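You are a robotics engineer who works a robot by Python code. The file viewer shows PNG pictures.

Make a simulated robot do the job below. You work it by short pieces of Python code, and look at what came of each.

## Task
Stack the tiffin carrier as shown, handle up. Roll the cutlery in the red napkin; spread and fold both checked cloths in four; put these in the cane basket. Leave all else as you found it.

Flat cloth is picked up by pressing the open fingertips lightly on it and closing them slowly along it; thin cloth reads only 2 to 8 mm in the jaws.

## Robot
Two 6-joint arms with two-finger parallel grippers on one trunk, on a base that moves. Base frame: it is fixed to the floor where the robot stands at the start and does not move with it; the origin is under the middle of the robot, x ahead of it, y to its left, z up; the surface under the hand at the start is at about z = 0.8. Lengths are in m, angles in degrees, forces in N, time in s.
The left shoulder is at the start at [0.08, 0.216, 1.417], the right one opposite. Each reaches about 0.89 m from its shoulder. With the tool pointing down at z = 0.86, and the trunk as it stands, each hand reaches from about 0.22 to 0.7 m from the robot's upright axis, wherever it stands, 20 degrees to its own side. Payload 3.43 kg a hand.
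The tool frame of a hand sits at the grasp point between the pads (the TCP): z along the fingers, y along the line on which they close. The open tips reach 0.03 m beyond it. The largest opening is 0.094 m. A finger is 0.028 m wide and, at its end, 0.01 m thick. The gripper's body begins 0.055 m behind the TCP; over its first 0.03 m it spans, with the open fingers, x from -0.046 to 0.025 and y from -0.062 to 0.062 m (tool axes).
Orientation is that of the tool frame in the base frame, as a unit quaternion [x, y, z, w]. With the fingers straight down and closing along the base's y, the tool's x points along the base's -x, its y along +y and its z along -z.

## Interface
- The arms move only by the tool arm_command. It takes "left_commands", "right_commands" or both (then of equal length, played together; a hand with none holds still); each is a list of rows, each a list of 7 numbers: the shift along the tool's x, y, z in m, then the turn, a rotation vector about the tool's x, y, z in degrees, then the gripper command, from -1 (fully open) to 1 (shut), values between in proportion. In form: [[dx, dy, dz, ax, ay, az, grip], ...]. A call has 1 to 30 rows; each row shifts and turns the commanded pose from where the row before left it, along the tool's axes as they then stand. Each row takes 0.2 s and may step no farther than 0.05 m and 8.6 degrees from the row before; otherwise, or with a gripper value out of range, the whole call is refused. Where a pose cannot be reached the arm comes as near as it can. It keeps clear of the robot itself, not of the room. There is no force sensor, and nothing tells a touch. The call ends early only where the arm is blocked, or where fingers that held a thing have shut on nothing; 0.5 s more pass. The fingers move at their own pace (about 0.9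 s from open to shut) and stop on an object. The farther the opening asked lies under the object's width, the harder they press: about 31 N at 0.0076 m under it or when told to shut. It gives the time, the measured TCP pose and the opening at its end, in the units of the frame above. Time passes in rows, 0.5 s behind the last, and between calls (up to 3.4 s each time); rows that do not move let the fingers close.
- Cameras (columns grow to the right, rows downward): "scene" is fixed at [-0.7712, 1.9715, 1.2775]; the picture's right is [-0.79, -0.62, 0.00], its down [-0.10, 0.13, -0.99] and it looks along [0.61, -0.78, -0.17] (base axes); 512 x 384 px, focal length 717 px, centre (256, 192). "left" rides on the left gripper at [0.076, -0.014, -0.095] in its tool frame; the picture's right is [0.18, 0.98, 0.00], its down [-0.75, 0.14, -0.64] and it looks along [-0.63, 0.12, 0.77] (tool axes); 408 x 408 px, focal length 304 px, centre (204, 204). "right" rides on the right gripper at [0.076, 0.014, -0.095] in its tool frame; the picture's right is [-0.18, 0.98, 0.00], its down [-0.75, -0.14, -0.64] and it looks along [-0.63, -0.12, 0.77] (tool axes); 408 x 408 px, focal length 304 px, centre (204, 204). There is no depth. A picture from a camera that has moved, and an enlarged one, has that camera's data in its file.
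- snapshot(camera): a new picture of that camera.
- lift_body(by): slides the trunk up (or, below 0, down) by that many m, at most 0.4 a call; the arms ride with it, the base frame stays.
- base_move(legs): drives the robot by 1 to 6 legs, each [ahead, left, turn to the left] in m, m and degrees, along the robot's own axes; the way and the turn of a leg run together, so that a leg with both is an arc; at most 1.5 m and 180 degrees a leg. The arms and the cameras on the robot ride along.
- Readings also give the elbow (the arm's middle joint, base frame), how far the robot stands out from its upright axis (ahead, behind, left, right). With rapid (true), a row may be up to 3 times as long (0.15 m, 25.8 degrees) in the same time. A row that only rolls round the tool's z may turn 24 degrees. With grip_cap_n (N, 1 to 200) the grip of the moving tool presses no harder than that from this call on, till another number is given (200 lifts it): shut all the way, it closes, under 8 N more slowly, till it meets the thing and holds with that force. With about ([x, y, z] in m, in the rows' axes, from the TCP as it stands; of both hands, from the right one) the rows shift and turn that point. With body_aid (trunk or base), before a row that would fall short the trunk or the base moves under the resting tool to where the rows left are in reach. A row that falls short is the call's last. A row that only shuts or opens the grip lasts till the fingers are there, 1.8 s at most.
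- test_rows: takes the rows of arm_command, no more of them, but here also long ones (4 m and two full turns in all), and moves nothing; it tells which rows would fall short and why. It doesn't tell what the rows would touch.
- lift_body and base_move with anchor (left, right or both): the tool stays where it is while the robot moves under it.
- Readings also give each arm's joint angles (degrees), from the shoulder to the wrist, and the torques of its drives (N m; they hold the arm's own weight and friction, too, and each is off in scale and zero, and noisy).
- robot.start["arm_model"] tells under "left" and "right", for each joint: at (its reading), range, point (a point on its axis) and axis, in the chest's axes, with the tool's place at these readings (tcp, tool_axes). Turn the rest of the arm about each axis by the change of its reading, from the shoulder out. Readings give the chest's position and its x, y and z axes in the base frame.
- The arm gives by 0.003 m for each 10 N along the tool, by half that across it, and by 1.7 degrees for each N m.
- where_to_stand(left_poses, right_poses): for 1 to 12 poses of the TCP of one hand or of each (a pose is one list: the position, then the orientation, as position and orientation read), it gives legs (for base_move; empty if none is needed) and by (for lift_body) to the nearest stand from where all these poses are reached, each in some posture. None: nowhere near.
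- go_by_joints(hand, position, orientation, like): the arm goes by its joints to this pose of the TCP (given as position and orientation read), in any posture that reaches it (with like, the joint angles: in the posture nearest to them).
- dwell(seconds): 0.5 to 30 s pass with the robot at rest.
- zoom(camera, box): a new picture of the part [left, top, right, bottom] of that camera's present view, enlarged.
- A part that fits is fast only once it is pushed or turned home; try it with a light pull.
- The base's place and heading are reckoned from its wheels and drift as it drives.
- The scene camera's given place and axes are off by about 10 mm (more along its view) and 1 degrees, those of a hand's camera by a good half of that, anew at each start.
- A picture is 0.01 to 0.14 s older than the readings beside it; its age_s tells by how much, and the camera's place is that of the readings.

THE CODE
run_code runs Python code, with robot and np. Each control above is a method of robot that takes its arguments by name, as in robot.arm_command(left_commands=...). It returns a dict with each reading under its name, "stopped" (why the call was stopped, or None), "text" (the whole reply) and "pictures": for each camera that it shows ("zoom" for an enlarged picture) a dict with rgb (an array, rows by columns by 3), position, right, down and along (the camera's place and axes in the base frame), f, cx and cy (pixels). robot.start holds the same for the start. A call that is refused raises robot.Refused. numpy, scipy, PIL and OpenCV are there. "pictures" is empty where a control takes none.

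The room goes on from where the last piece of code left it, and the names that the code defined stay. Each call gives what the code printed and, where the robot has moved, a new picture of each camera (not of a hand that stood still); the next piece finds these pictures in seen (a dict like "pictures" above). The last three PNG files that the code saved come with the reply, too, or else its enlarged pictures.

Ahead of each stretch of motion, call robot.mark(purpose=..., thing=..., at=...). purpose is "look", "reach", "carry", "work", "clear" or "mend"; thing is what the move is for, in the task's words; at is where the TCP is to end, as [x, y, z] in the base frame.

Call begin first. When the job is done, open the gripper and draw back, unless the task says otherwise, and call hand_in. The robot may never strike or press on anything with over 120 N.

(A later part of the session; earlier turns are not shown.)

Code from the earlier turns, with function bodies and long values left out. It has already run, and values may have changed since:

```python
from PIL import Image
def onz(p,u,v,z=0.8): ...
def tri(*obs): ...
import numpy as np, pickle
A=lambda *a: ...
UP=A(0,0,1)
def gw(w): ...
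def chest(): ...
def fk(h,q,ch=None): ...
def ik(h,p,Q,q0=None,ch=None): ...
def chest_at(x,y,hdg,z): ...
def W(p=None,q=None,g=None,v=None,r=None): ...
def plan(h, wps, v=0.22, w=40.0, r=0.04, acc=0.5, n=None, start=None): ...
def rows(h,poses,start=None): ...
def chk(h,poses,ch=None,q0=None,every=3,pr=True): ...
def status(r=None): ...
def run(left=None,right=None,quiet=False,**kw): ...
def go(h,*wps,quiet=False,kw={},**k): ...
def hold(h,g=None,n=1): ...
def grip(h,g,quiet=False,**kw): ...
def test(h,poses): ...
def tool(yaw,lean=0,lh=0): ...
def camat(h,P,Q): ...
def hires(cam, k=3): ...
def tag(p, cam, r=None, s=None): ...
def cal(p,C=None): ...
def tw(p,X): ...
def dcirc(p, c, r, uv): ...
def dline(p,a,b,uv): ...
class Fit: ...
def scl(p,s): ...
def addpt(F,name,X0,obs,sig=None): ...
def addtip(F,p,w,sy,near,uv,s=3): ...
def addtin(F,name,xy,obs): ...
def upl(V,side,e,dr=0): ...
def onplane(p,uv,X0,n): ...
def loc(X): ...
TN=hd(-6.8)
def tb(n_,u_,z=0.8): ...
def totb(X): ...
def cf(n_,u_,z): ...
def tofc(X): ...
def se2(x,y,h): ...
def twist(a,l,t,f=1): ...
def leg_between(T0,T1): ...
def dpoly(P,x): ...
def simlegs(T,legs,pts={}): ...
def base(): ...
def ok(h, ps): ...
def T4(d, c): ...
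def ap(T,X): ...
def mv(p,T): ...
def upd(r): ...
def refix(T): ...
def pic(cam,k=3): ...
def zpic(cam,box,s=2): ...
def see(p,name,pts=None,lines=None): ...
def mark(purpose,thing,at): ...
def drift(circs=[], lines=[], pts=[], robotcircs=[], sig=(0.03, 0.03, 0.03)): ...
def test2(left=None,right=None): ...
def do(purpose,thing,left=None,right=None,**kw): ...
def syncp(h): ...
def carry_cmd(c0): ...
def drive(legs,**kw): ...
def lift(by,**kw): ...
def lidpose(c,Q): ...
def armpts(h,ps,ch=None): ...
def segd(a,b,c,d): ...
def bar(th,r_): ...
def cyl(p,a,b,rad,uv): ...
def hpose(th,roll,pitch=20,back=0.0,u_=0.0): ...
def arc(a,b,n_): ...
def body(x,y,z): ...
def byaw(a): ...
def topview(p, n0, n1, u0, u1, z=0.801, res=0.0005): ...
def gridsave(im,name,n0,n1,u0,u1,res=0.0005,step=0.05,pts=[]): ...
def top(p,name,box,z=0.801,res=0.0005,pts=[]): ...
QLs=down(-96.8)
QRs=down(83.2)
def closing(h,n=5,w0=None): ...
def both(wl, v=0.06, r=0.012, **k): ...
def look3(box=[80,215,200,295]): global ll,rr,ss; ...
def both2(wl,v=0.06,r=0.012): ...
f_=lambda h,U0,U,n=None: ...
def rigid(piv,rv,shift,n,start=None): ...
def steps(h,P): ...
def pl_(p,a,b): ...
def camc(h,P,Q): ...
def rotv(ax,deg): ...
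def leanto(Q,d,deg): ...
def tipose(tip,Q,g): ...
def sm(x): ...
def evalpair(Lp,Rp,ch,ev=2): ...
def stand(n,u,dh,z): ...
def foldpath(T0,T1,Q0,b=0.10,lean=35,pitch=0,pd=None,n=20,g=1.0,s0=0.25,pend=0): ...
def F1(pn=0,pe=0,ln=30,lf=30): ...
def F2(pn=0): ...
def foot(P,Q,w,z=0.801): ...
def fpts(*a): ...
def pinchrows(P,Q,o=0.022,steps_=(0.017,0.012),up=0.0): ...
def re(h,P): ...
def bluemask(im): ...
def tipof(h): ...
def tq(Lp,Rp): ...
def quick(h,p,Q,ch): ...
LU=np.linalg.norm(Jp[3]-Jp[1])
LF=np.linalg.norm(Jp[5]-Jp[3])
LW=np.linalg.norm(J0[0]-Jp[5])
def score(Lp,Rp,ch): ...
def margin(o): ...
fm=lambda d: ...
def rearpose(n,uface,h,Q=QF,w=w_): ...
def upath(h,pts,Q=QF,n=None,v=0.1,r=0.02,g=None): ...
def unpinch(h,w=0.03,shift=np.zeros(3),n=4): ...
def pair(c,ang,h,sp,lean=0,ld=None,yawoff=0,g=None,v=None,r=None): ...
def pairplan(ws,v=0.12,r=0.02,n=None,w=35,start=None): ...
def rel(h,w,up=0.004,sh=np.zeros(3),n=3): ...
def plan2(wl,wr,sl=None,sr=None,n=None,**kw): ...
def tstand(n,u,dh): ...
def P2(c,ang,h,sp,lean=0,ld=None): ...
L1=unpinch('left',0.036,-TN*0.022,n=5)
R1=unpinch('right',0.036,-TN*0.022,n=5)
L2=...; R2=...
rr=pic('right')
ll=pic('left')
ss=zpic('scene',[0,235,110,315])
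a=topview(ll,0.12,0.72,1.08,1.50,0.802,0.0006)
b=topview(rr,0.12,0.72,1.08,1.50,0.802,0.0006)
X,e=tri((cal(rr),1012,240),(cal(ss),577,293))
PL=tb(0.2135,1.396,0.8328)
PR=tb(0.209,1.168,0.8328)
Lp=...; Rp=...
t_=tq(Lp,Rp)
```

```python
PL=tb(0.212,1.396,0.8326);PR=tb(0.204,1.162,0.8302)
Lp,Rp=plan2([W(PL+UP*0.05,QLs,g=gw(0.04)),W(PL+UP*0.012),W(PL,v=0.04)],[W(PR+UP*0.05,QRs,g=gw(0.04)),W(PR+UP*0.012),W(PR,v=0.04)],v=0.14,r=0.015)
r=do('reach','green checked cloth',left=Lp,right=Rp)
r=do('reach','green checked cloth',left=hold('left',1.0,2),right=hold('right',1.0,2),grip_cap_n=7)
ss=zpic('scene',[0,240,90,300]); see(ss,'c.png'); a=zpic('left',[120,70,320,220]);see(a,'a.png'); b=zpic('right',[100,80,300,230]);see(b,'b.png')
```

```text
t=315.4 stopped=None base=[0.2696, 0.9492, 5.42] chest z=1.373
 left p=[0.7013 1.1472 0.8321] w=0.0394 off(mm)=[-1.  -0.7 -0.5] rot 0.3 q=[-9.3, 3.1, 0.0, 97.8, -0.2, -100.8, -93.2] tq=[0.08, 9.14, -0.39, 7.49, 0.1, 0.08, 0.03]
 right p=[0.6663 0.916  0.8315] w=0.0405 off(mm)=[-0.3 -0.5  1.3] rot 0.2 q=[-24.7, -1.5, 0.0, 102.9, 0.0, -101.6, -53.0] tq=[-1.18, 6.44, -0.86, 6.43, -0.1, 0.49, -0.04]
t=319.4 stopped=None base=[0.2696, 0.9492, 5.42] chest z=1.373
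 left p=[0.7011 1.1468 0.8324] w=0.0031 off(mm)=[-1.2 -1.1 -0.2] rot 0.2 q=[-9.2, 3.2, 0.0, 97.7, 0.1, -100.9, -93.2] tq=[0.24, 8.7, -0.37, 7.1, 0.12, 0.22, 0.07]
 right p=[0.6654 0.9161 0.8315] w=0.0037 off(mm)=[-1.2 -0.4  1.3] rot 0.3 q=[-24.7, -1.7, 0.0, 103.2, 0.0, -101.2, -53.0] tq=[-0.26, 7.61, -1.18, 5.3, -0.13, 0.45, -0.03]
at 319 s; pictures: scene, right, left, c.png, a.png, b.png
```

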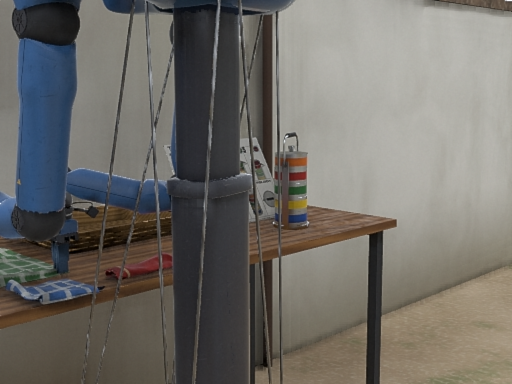

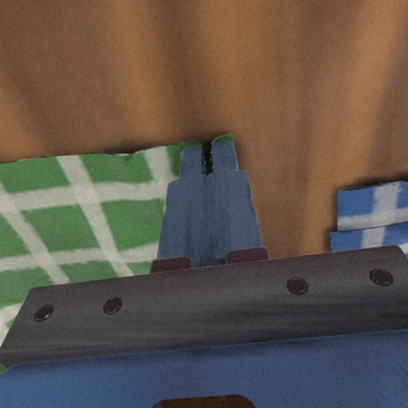

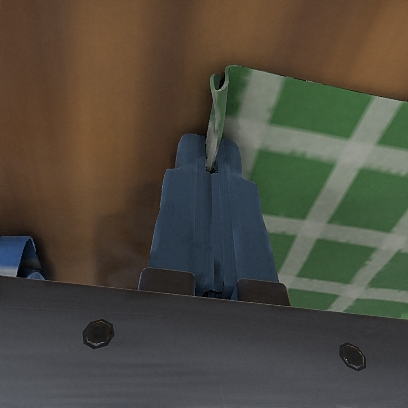

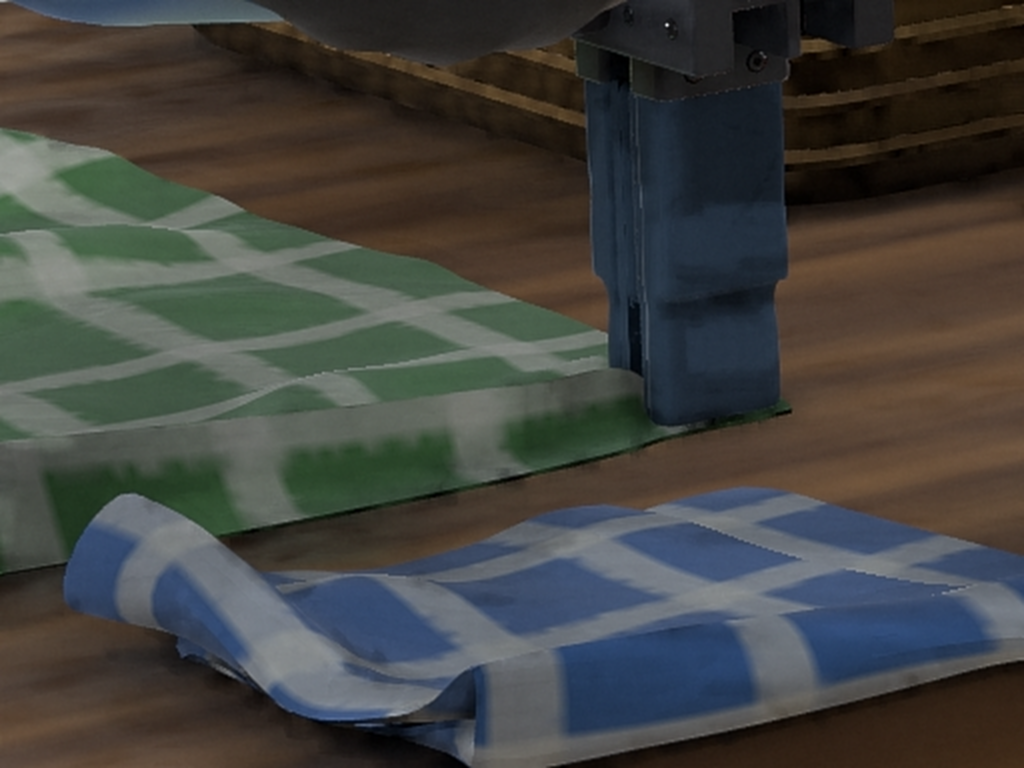

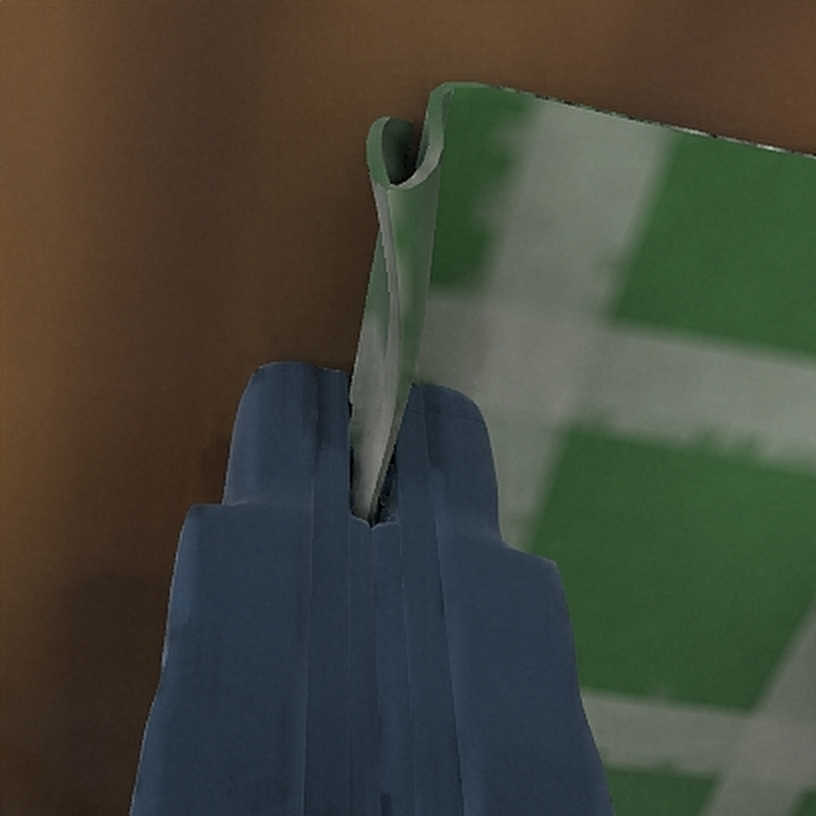

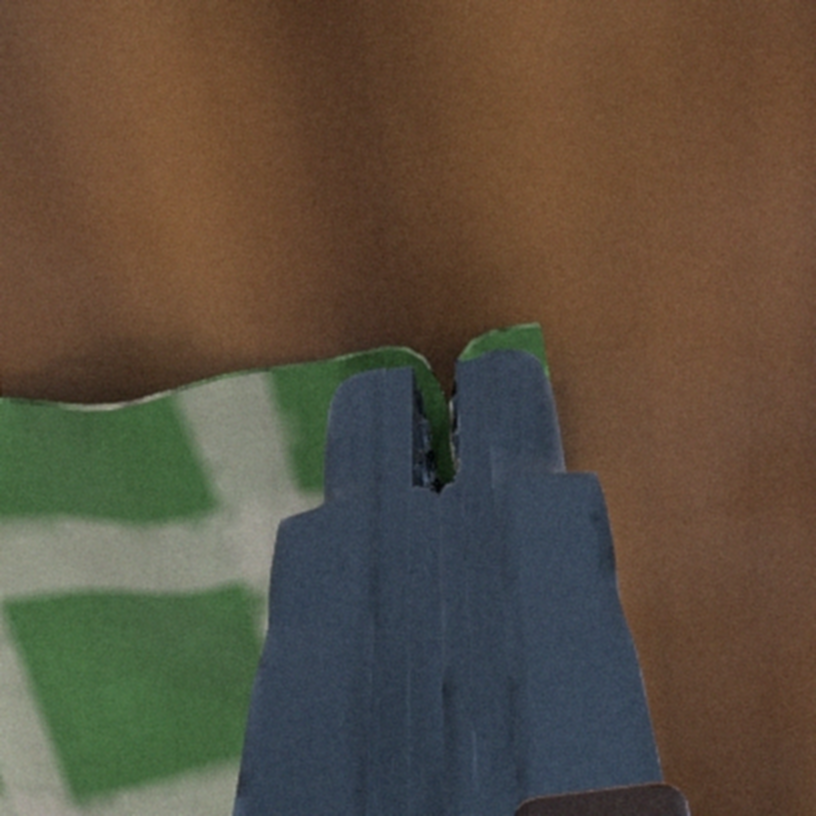

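```python
S_=0.237; UC=1.279
ws=[pair((0.225,UC),0,0.03,0.235,lean=4),pair((0.28,UC),0,0.11,S_,lean=22),pair((0.41,UC),0,0.26,S_,lean=48),pair((0.57,UC),0,0.405,S_,lean=62)]
Lp,Rp=pairplan(ws,v=0.17,r=0.04)
t_=tq(Lp,Rp);print(len(Lp),t_,evalpair(Lp,Rp,chest())); assert t_[0]
r=do('work','green checked cloth',left=Lp,right=Rp,grip_cap_n=20)
r=robot.dwell(seconds=0.6)
rr=pic('right');ll=pic('left');see(rr,'a.png');see(ll,'b.png')
```

```text
18 (True, '') ({'left': (0.0, 17), 'right': (0.0, 2)}, 'arm gap 0.234 hand gap 0.234', 'q6min', [-101, -103], 'q4max', [116, 121], 'q4min', [91, 102])
t=323.6 stopped=None base=[0.2696, 0.9492, 5.42] chest z=1.373
 left p=[1.0315 1.1084 1.2181] w=0.0027 off(mm)=[-0.1 -1.8 -1. ] rot 0.2 q=[-10.0, 41.6, 0.0, 91.0, 2.1, -70.7, -91.7] tq=[0.5, 18.94, -0.19, 7.44, 0.02, 1.19, 0.02]
 right p=[1.0024 0.8741 1.2186] w=0.0024 off(mm)=[-1.2 -0.7 -0.5] rot 0.2 q=[-13.2, 35.9, 0.0, 102.6, -22.7, -79.9, -73.1] tq=[-0.52, 19.42, -1.18, 6.85, -0.52, 1.16, -0.07]
at 325 s; pictures: scene, right, left, a.png, b.png
```

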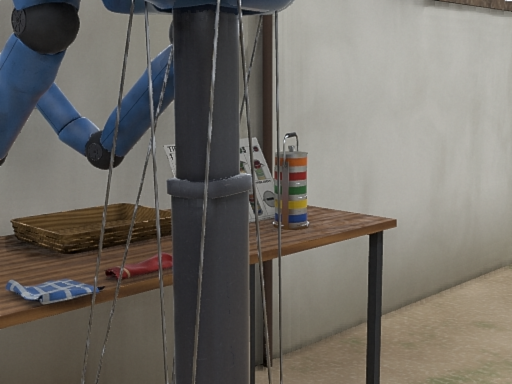

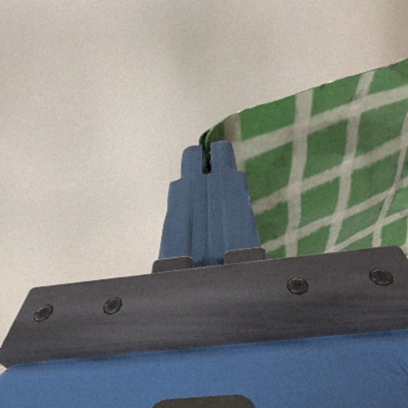

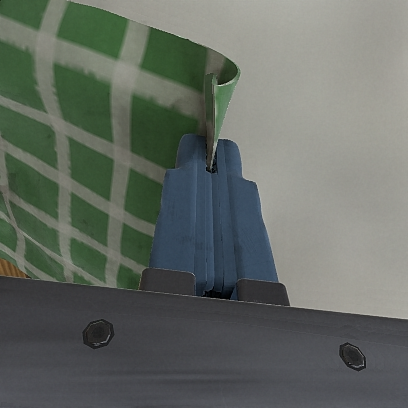

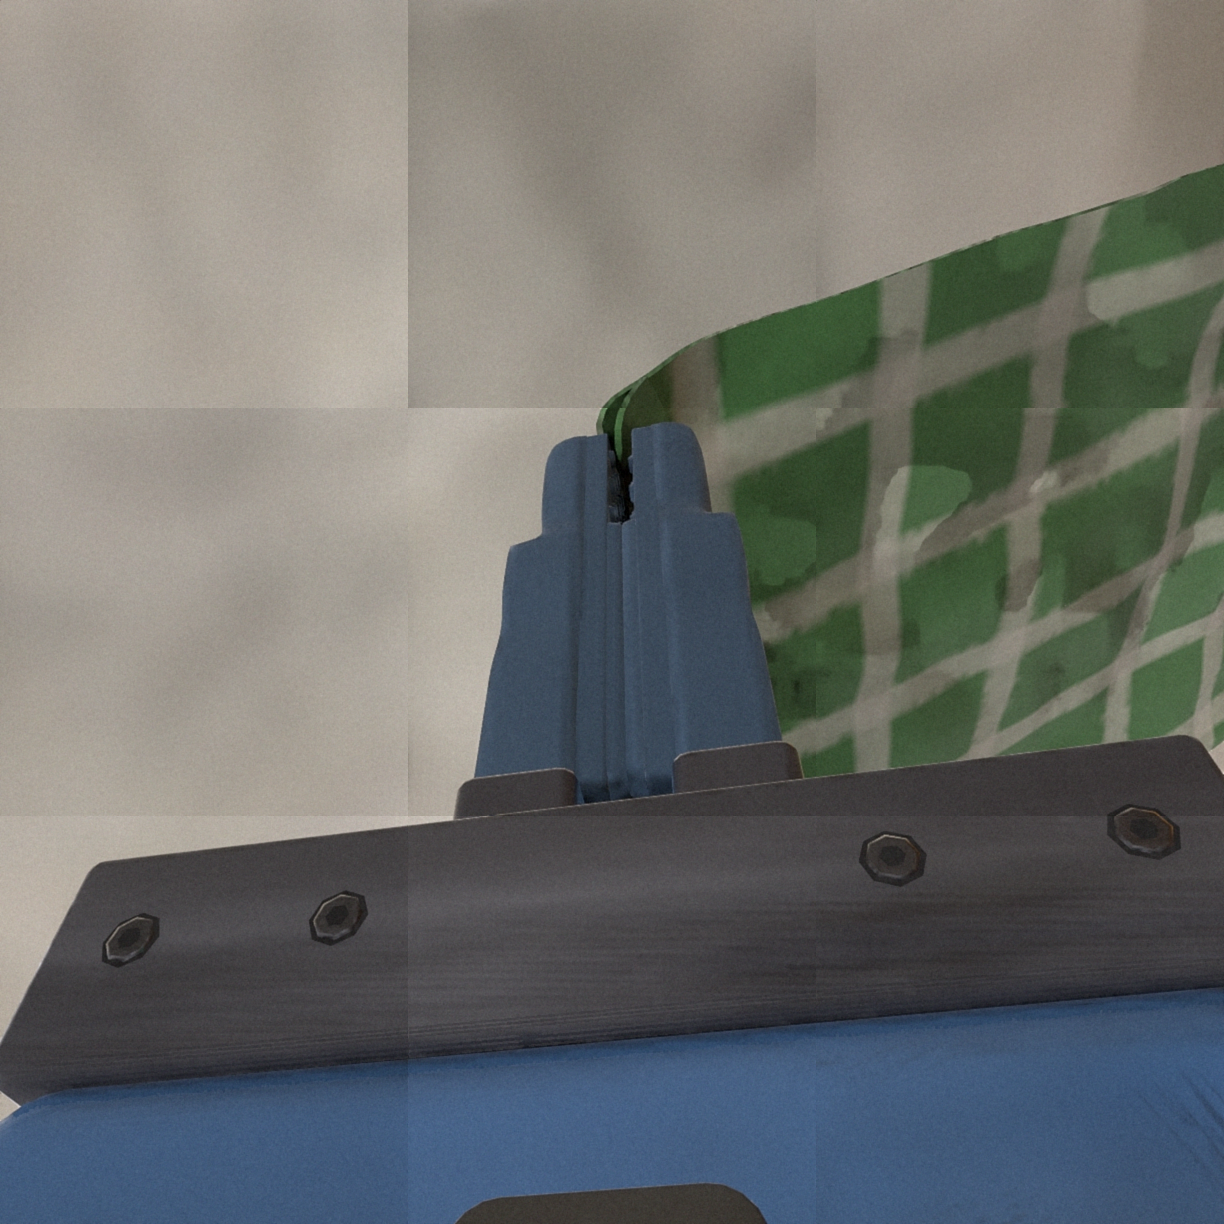

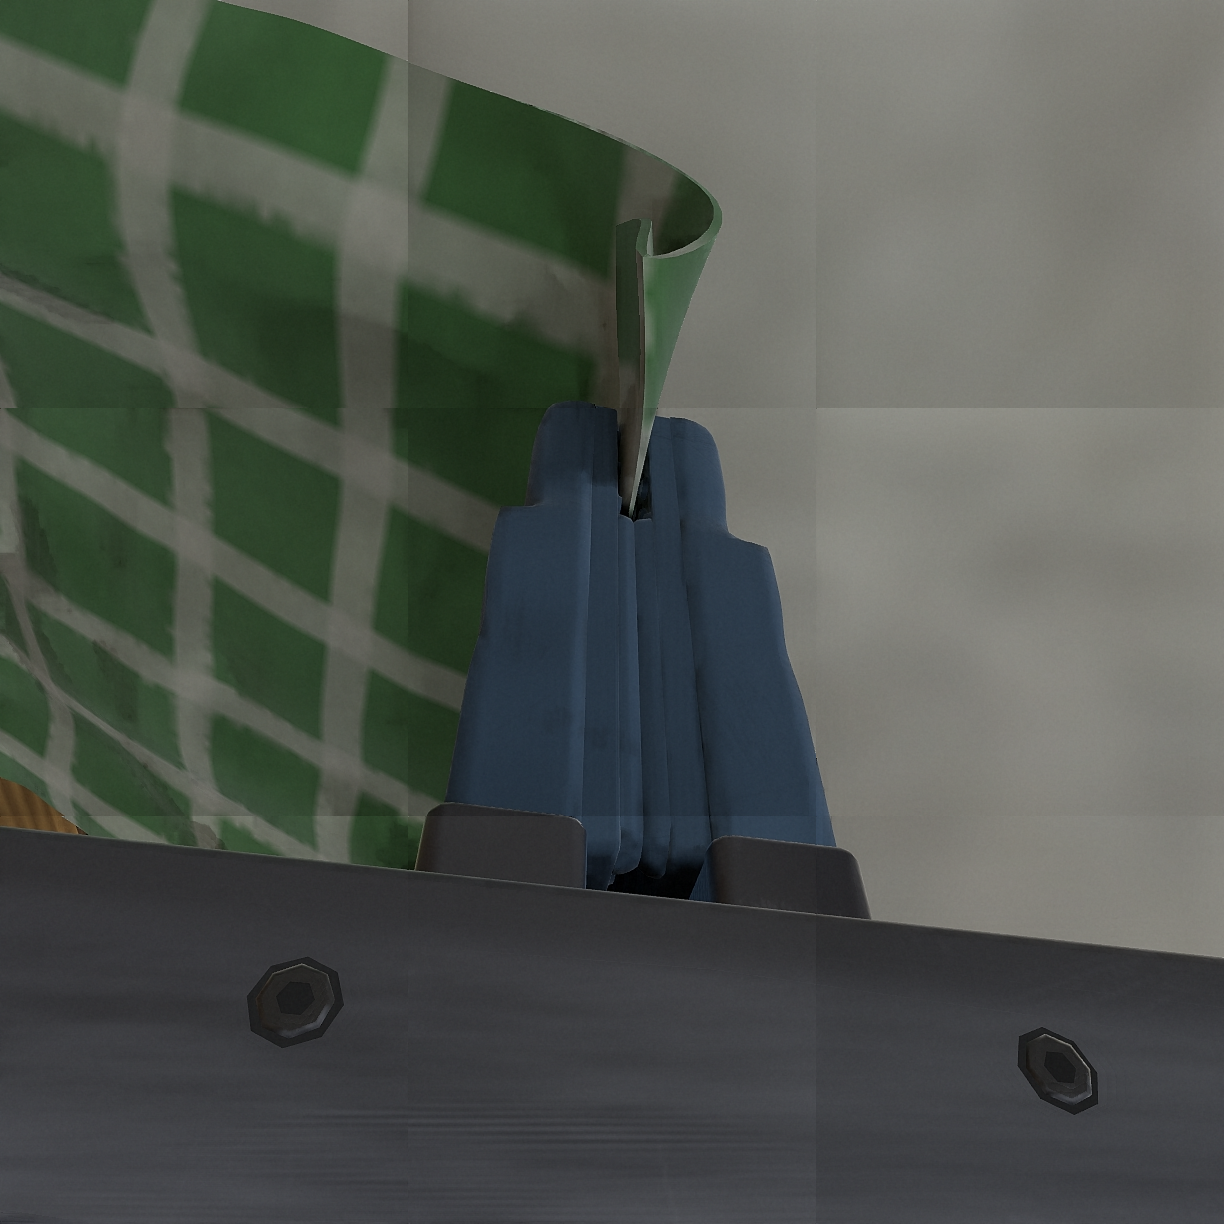

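```python
UC=1.281
ws=[pair((0.60,UC),0,0.412,S_,lean=62),pair((0.592,UC),0,0.365,S_,lean=58),pair((0.50,UC),0,0.27,S_,lean=46),pair((0.40,UC),0,0.17,S_,lean=30),pair((0.29,UC),0,0.075,S_,lean=12),pair((0.215,UC),0,0.03,S_,lean=-3),pair((0.198,UC),0,0.022,S_,lean=-6,v=0.06),pair((0.201,UC),0,0.008,S_,lean=-4,v=0.04),pair((0.206,UC),0,0.0008,S_,lean=0,v=0.03)]
Lp,Rp=pairplan(ws,v=0.14,r=0.02)
t_=tq(Lp,Rp);print(len(Lp),t_,evalpair(Lp,Rp,chest())); assert t_[0]
r=do('work','green checked cloth',left=Lp,right=Rp)
L1=unpinch('left',0.036,-TN*0.018,n=5);R1=unpinch('right',0.036,-TN*0.018,n=5)
L2,R2=plan2([W(L1[-1][0]+UP*0.03),W(tb(0.345,1.435,0.95),leanto(QLs,TN,8),g=gw(0.044))],[W(R1[-1][0]+UP*0.03),W(tb(0.345,1.15,0.95),leanto(QRs,TN,8),g=gw(0.044))],L1[-1],R1[-1],v=0.14)
r=do('clear','green checked cloth',left=L1+L2,right=R1+R2)
rr=pic('right');ll=pic('left')
def top2(box,res=0.0006,z=0.802,pts=[],name='c.png'):
    for p_,nm in ((ll,'t1.png'),(rr,'t2.png')): gridsave(topview(p_,*box,z,res),nm,*box,res,pts=pts)
    Image.fromarray(np.hstack([np.array(Image.open('t1.png')),np.array(Image.open('t2.png'))])).save(name)
top2((0.12,0.66,1.08,1.50))
see(ll,'a.png');see(rr,'b.png')
```

```text
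29 (True, '') ({'left': (0.0, 12), 'right': (0.0, 12)}, 'arm gap 0.236 hand gap 0.237', 'q6min', [-109, -109], 'q4max', [102, 109], 'q4min', [82, 95])
t=332.4 stopped=None base=[0.2696, 0.9492, 5.42] chest z=1.373
 left p=[0.6964 1.1511 0.8323] w=0.0027 off(mm)=[-0.3 -1.   1.5] rot 0.1 q=[-8.6, 2.5, 0.0, 98.5, 0.0, -101.0, -93.7] tq=[0.59, 7.88, -0.32, 6.27, 0.07, 0.42, 0.03]
 right p=[0.6673 0.9162 0.8323] w=0.0024 off(mm)=[-1.4 -0.6  1.5] rot 0.1 q=[-24.5, -1.2, 0.0, 102.7, 0.1, -101.7, -53.2] tq=[0.04, 7.02, -1.04, 6.85, -0.38, 0.26, -0.05]
t=336.3 stopped=None base=[0.2696, 0.9492, 5.42] chest z=1.373
 left p=[0.8394 1.1699 0.9491] w=0.0442 off(mm)=[ 0.5 -1.  -0.9] rot 0.2 q=[-5.3, 23.6, 0.0, 90.5, 0.9, -106.1, -96.8] tq=[0.02, 14.33, -0.17, 7.64, 0.1, 0.4, 0.06]
 right p=[0.8041 0.8866 0.95  ] w=0.0445 off(mm)=[-1.1 -1.3  0. ] rot 0.2 q=[-14.3, 16.3, 0.0, 101.9, -3.6, -111.2, -65.0] tq=[-0.93, 14.43, -1.64, 7.89, -0.26, 0.34, -0.12]
at 336 s; pictures: scene, right, left, c.png, a.png, b.png
```

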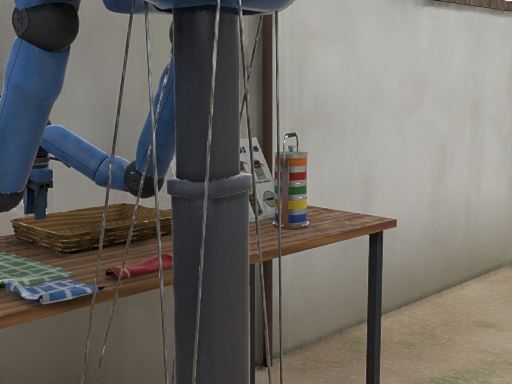

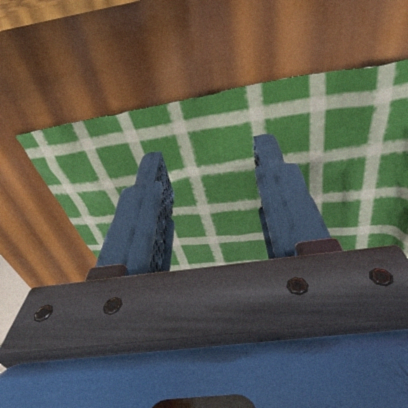

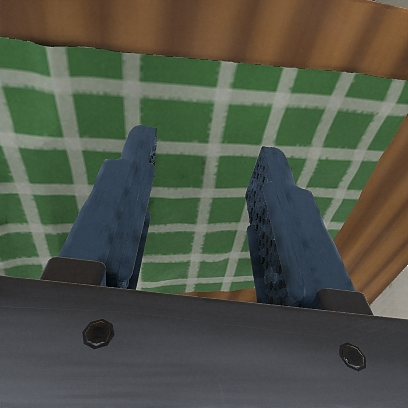

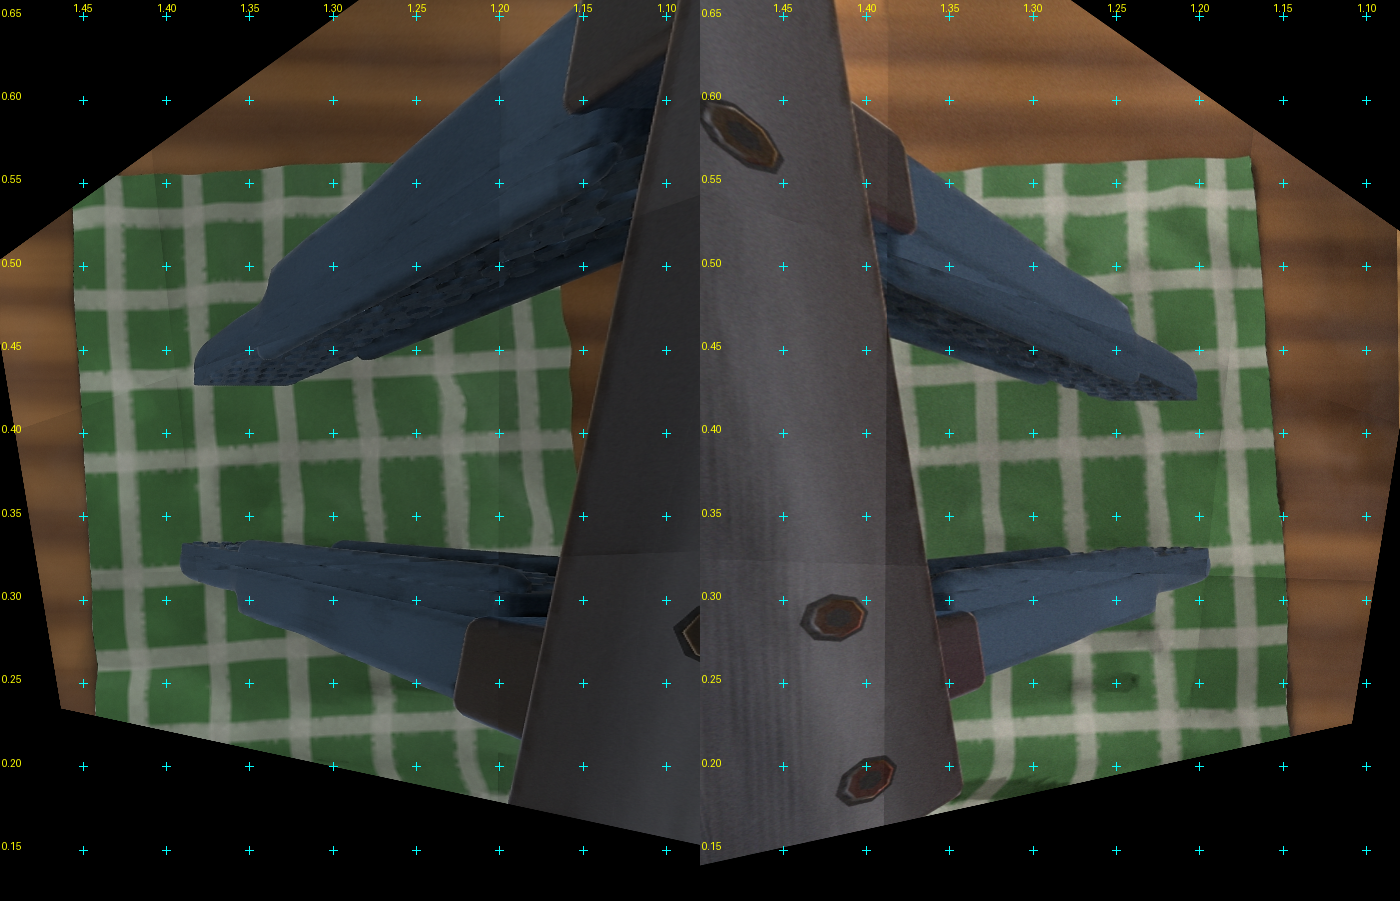

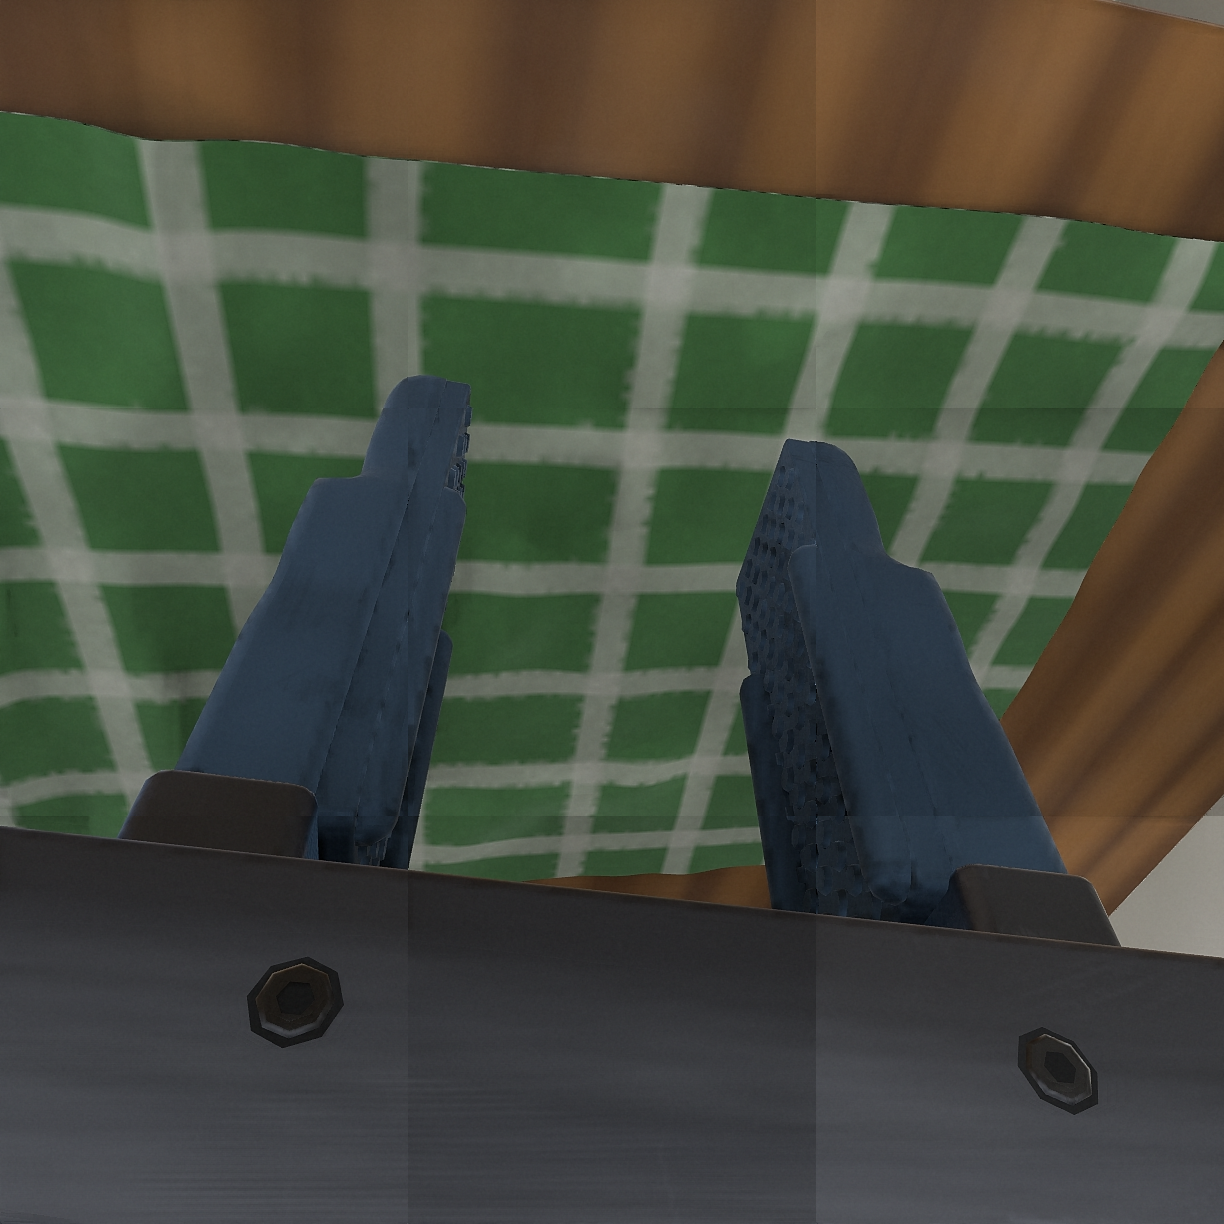

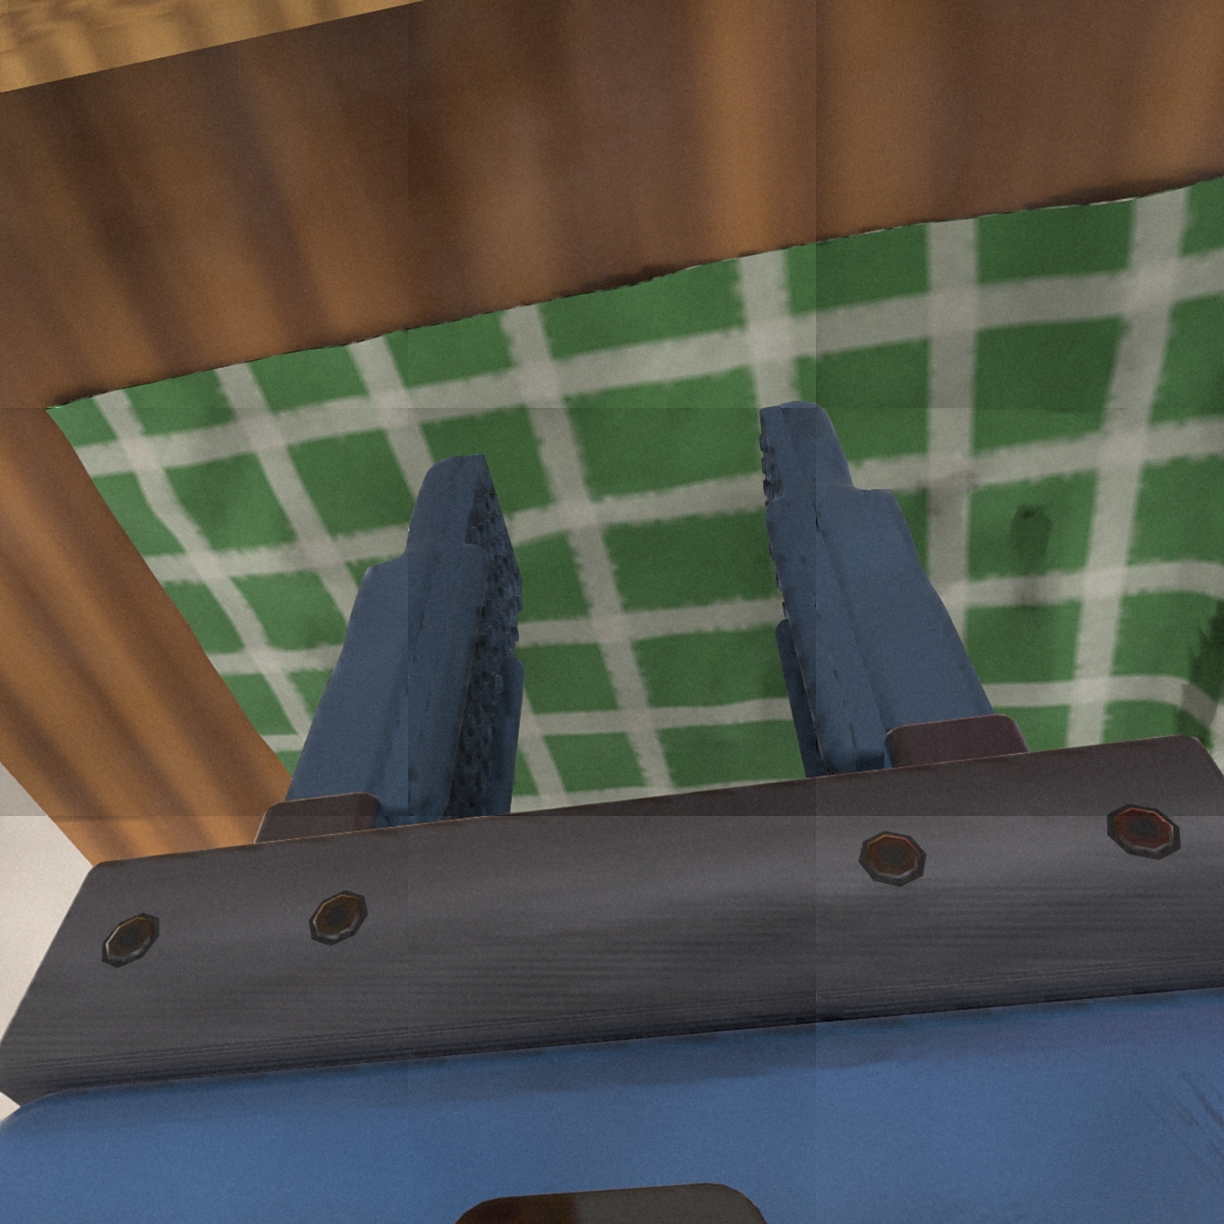

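```python
import inspect
look3([40,200,220,300])
top2((0.0,0.7,0.95,1.55),res=0.0012,name='d.png')
print(totb(tipof('left')),totb(tipof('right')))
```

```text
[0.3492 1.435  0.9203] [0.3492 1.15   0.9203]
at 336 s; pictures: t1.png, t2.png, d.png
```

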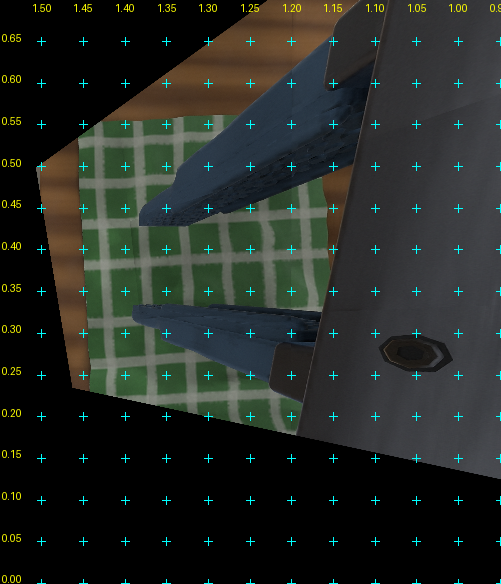

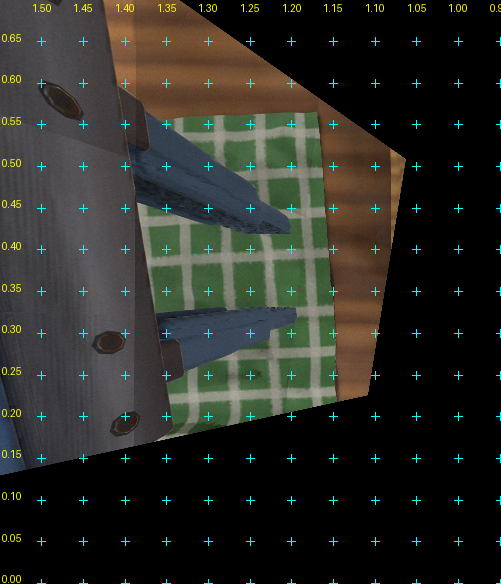

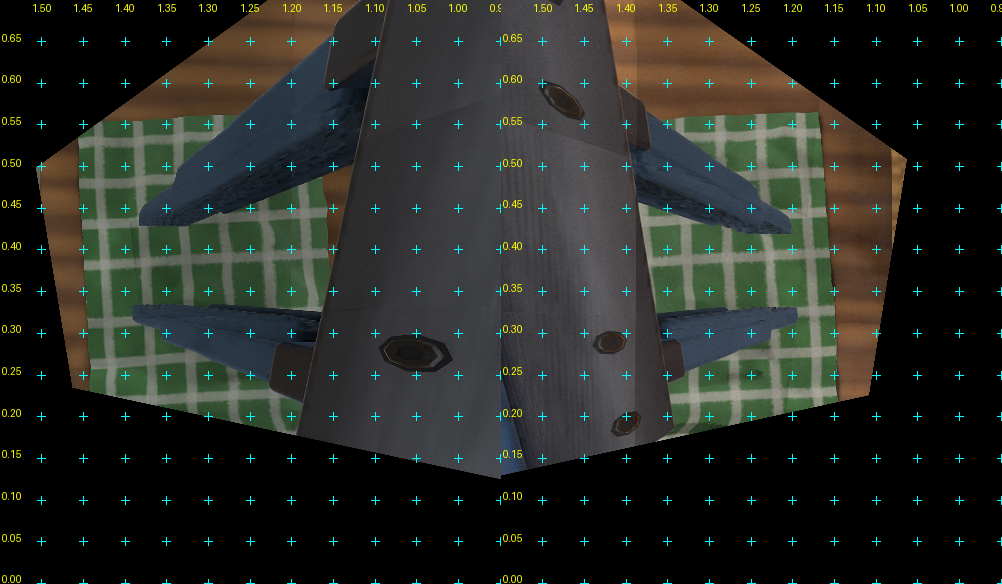

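View /tmp/c.png

```text
The path /tmp/c.png does not exist. Please provide a valid path.
```

```python
import os; print(os.getcwd())
s0=pic('scene'); see(s0,'a.png'); ss=zpic('scene',[0,170,260,330]); see(ss,'c.png')
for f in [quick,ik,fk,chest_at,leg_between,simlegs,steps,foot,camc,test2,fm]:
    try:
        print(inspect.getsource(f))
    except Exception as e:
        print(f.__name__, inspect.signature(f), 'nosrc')
```

```text
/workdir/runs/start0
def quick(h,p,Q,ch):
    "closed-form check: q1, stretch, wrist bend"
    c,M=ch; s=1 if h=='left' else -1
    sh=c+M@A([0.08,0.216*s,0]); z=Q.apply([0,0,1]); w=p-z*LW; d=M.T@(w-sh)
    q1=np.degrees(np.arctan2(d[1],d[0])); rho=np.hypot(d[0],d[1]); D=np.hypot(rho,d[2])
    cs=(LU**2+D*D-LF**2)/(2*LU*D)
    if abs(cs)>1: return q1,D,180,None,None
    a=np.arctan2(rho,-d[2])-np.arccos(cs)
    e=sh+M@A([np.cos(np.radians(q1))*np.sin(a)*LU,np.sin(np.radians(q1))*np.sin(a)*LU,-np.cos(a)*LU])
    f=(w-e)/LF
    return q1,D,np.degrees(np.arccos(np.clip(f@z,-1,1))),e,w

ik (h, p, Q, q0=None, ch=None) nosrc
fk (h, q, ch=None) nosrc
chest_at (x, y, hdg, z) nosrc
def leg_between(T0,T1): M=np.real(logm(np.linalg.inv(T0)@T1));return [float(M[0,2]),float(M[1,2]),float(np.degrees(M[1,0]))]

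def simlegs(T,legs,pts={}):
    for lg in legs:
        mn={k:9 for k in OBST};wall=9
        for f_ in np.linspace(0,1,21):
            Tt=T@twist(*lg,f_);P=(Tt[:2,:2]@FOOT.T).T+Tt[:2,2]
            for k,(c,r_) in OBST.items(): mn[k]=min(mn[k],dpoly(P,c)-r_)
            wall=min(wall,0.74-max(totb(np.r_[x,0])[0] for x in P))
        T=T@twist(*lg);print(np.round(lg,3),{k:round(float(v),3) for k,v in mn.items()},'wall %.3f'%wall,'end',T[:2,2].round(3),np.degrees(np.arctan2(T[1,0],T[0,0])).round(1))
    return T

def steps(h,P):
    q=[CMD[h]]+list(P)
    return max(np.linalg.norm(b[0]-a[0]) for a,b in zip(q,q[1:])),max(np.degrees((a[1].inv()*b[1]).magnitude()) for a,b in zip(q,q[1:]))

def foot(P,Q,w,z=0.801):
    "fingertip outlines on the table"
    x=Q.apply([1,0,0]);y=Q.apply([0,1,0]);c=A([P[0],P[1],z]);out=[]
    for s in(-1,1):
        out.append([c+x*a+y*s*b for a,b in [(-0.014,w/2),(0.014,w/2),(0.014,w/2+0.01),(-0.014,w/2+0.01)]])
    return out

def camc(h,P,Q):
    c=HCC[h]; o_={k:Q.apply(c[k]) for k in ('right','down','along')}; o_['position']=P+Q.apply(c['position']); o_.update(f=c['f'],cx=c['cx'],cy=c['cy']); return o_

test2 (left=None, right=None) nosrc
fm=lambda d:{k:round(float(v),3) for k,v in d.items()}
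at 336 s; pictures: a.png, c.png
```

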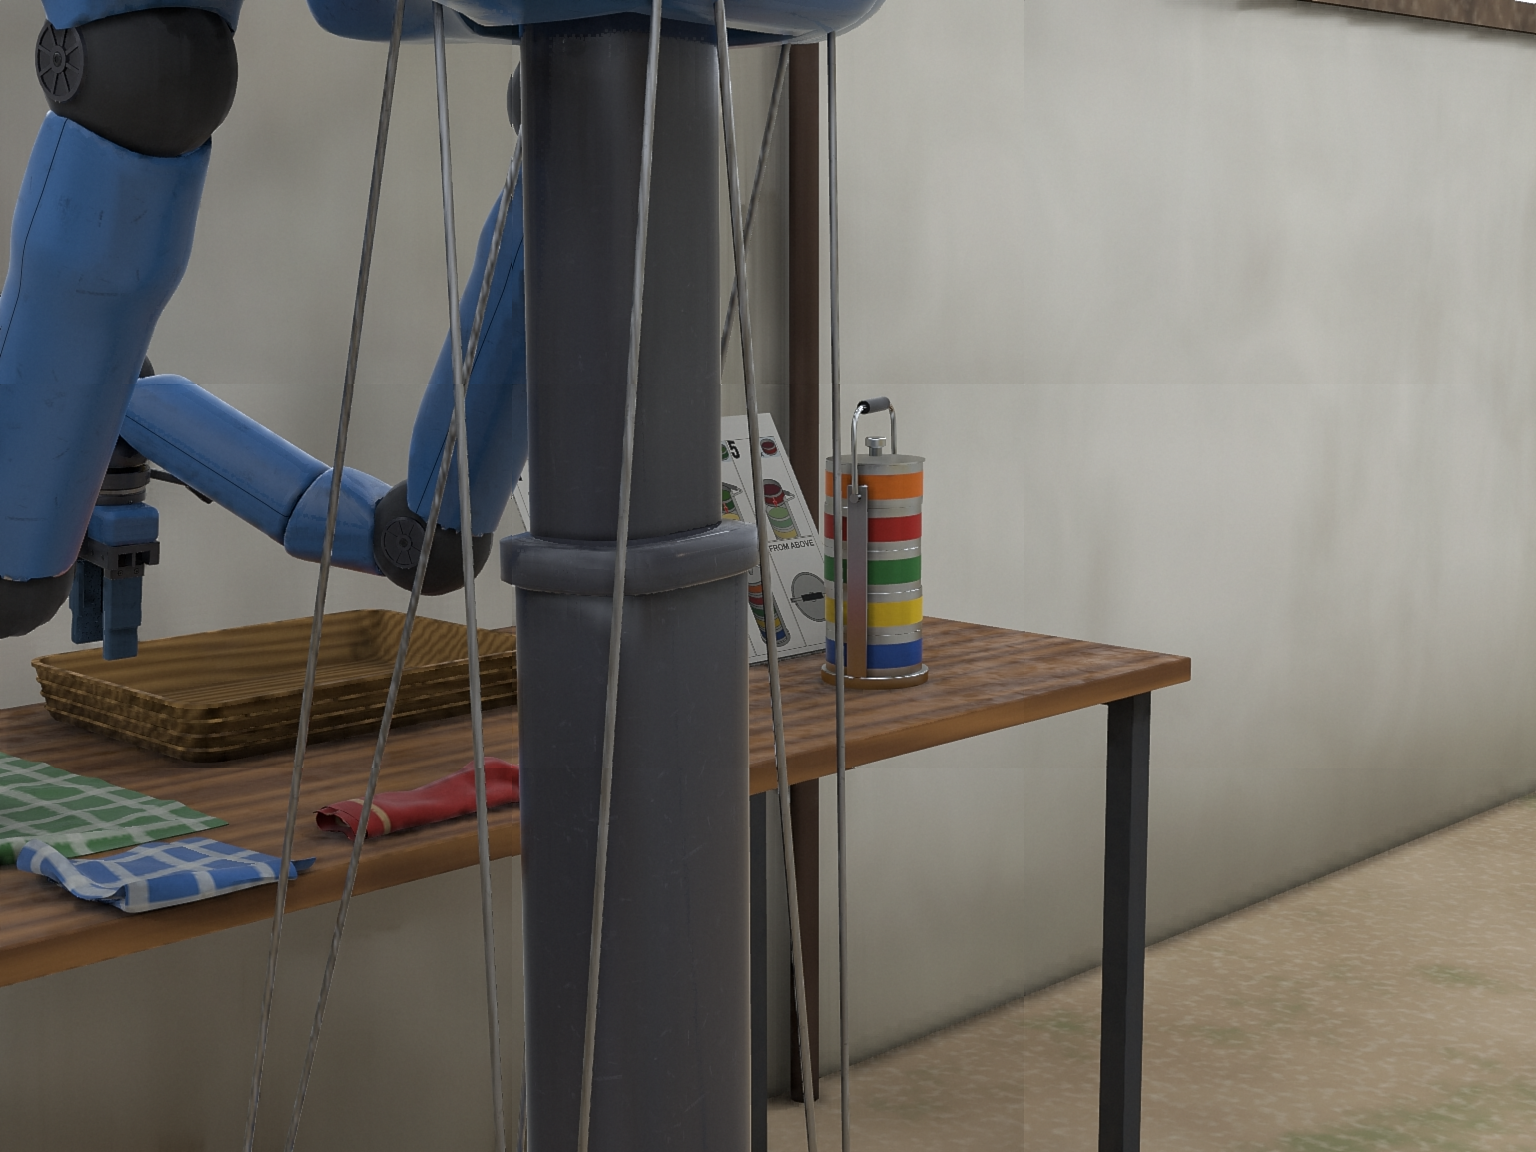

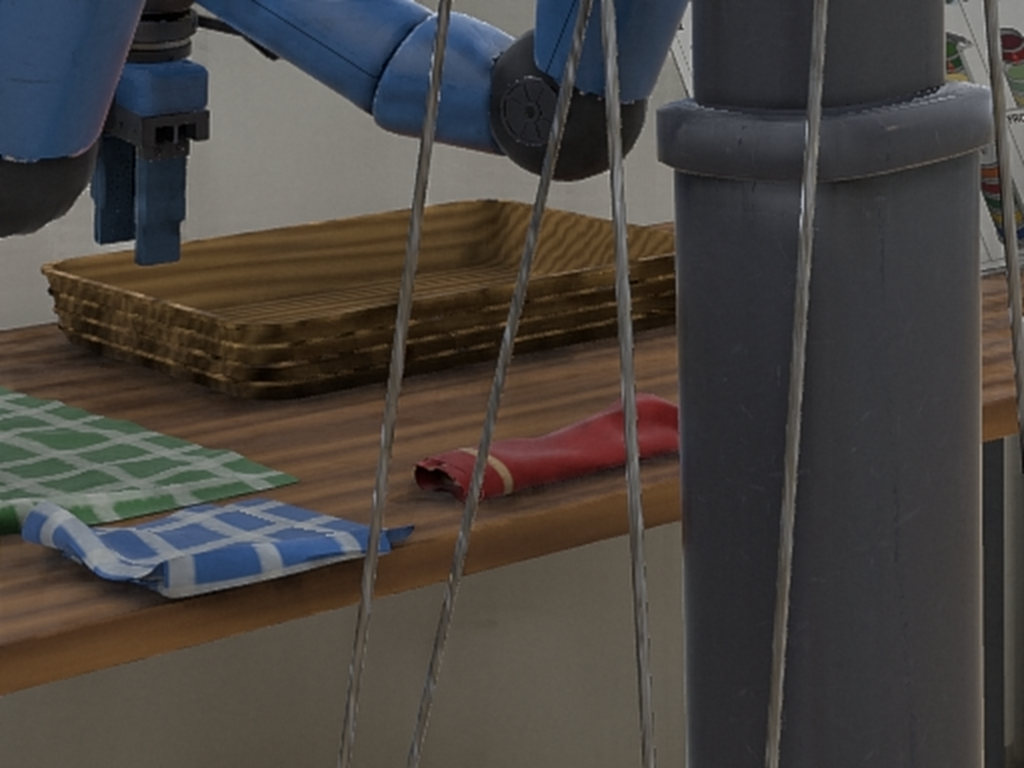

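```python
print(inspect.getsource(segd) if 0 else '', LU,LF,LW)
print('chest',chest()[0], 'base',totb(np.r_[base()[:2,2],0]))
ch=chest()
def lay_ws(Cc,ang,sp,L,lean0,lean1,hend=0.011,drag=0.035,clear=0.025):
    e=A([np.cos(np.radians(ang)),np.sin(np.radians(ang))]); Cc=A(Cc)
    S=Cc+(L+drag)*e
    return [pair(S,ang,L+clear,sp,lean=lean0),
            pair(S-0.045*e,ang,L-0.012,sp,lean=lean0),
            pair(Cc+0.03*e,ang,0.03,sp,lean=lean1),
            pair(Cc,ang,hend,sp,lean=lean1)]
pin=P2((0.365,1.300),3,0.0,0.266)
print('pinch',fm(score([pin[0]],[pin[1]],ch)))
for ang,Cc in ((-20,(0.22,1.335)),(-25,(0.228,1.34))):
  for l0,l1 in ((12,15),(15,25),(20,35)):
    ws=[pair((0.365,1.300),3,0.06,0.266),pair((0.39,1.285),-5,0.17,0.266,lean=l0*0.7)]+lay_ws(Cc,ang,0.266,0.2,l0,l1)
    Lp,Rp=pairplan(ws,start=pin)
    print(ang,l0,l1,len(Lp),fm(score(Lp,Rp,ch)),evalpair(Lp,Rp,ch,ev=3))
  e=A([np.cos(np.radians(ang)),np.sin(np.radians(ang))])
  p2=P2(A(Cc)+0.1*e,ang+90,0,0.18); print('fold2',fm(score([p2[0]],[p2[1]],ch)),evalpair([p2[0]],[p2[1]],ch))
```

```text
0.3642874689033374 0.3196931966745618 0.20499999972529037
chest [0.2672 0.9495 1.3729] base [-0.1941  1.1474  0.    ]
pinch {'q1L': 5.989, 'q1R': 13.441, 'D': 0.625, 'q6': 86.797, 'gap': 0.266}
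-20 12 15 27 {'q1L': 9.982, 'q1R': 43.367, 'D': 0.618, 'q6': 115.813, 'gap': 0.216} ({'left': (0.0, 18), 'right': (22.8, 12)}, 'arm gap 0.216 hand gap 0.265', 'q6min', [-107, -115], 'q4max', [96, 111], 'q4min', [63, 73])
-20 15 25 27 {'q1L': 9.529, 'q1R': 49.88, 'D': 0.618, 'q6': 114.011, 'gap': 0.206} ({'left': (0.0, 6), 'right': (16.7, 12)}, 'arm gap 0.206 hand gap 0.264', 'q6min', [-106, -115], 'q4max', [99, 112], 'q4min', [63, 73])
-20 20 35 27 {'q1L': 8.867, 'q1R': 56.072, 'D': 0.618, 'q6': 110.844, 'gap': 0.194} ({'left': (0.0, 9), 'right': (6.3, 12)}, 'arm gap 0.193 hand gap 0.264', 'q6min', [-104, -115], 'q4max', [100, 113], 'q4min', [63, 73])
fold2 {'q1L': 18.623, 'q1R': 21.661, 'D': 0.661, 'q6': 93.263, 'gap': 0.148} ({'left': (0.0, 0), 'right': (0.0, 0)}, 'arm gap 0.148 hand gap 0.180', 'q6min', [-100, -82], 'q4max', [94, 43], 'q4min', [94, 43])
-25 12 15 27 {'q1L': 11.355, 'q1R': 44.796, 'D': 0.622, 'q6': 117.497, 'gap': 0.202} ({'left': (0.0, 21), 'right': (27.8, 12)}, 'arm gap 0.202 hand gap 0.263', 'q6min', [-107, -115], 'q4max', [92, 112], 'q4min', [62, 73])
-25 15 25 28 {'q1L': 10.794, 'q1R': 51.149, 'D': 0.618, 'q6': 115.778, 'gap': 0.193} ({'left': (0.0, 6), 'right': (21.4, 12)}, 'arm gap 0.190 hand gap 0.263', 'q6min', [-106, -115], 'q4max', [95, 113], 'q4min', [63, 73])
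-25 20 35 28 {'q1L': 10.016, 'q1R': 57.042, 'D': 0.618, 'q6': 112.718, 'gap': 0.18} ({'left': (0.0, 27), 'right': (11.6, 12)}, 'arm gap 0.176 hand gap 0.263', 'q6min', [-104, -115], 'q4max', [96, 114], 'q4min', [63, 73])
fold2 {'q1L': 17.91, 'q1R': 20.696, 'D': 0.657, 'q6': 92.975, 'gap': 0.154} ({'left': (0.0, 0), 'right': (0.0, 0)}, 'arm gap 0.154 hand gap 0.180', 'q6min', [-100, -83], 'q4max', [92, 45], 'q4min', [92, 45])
at 336 s; pictures: none, as the robot has not moved
```

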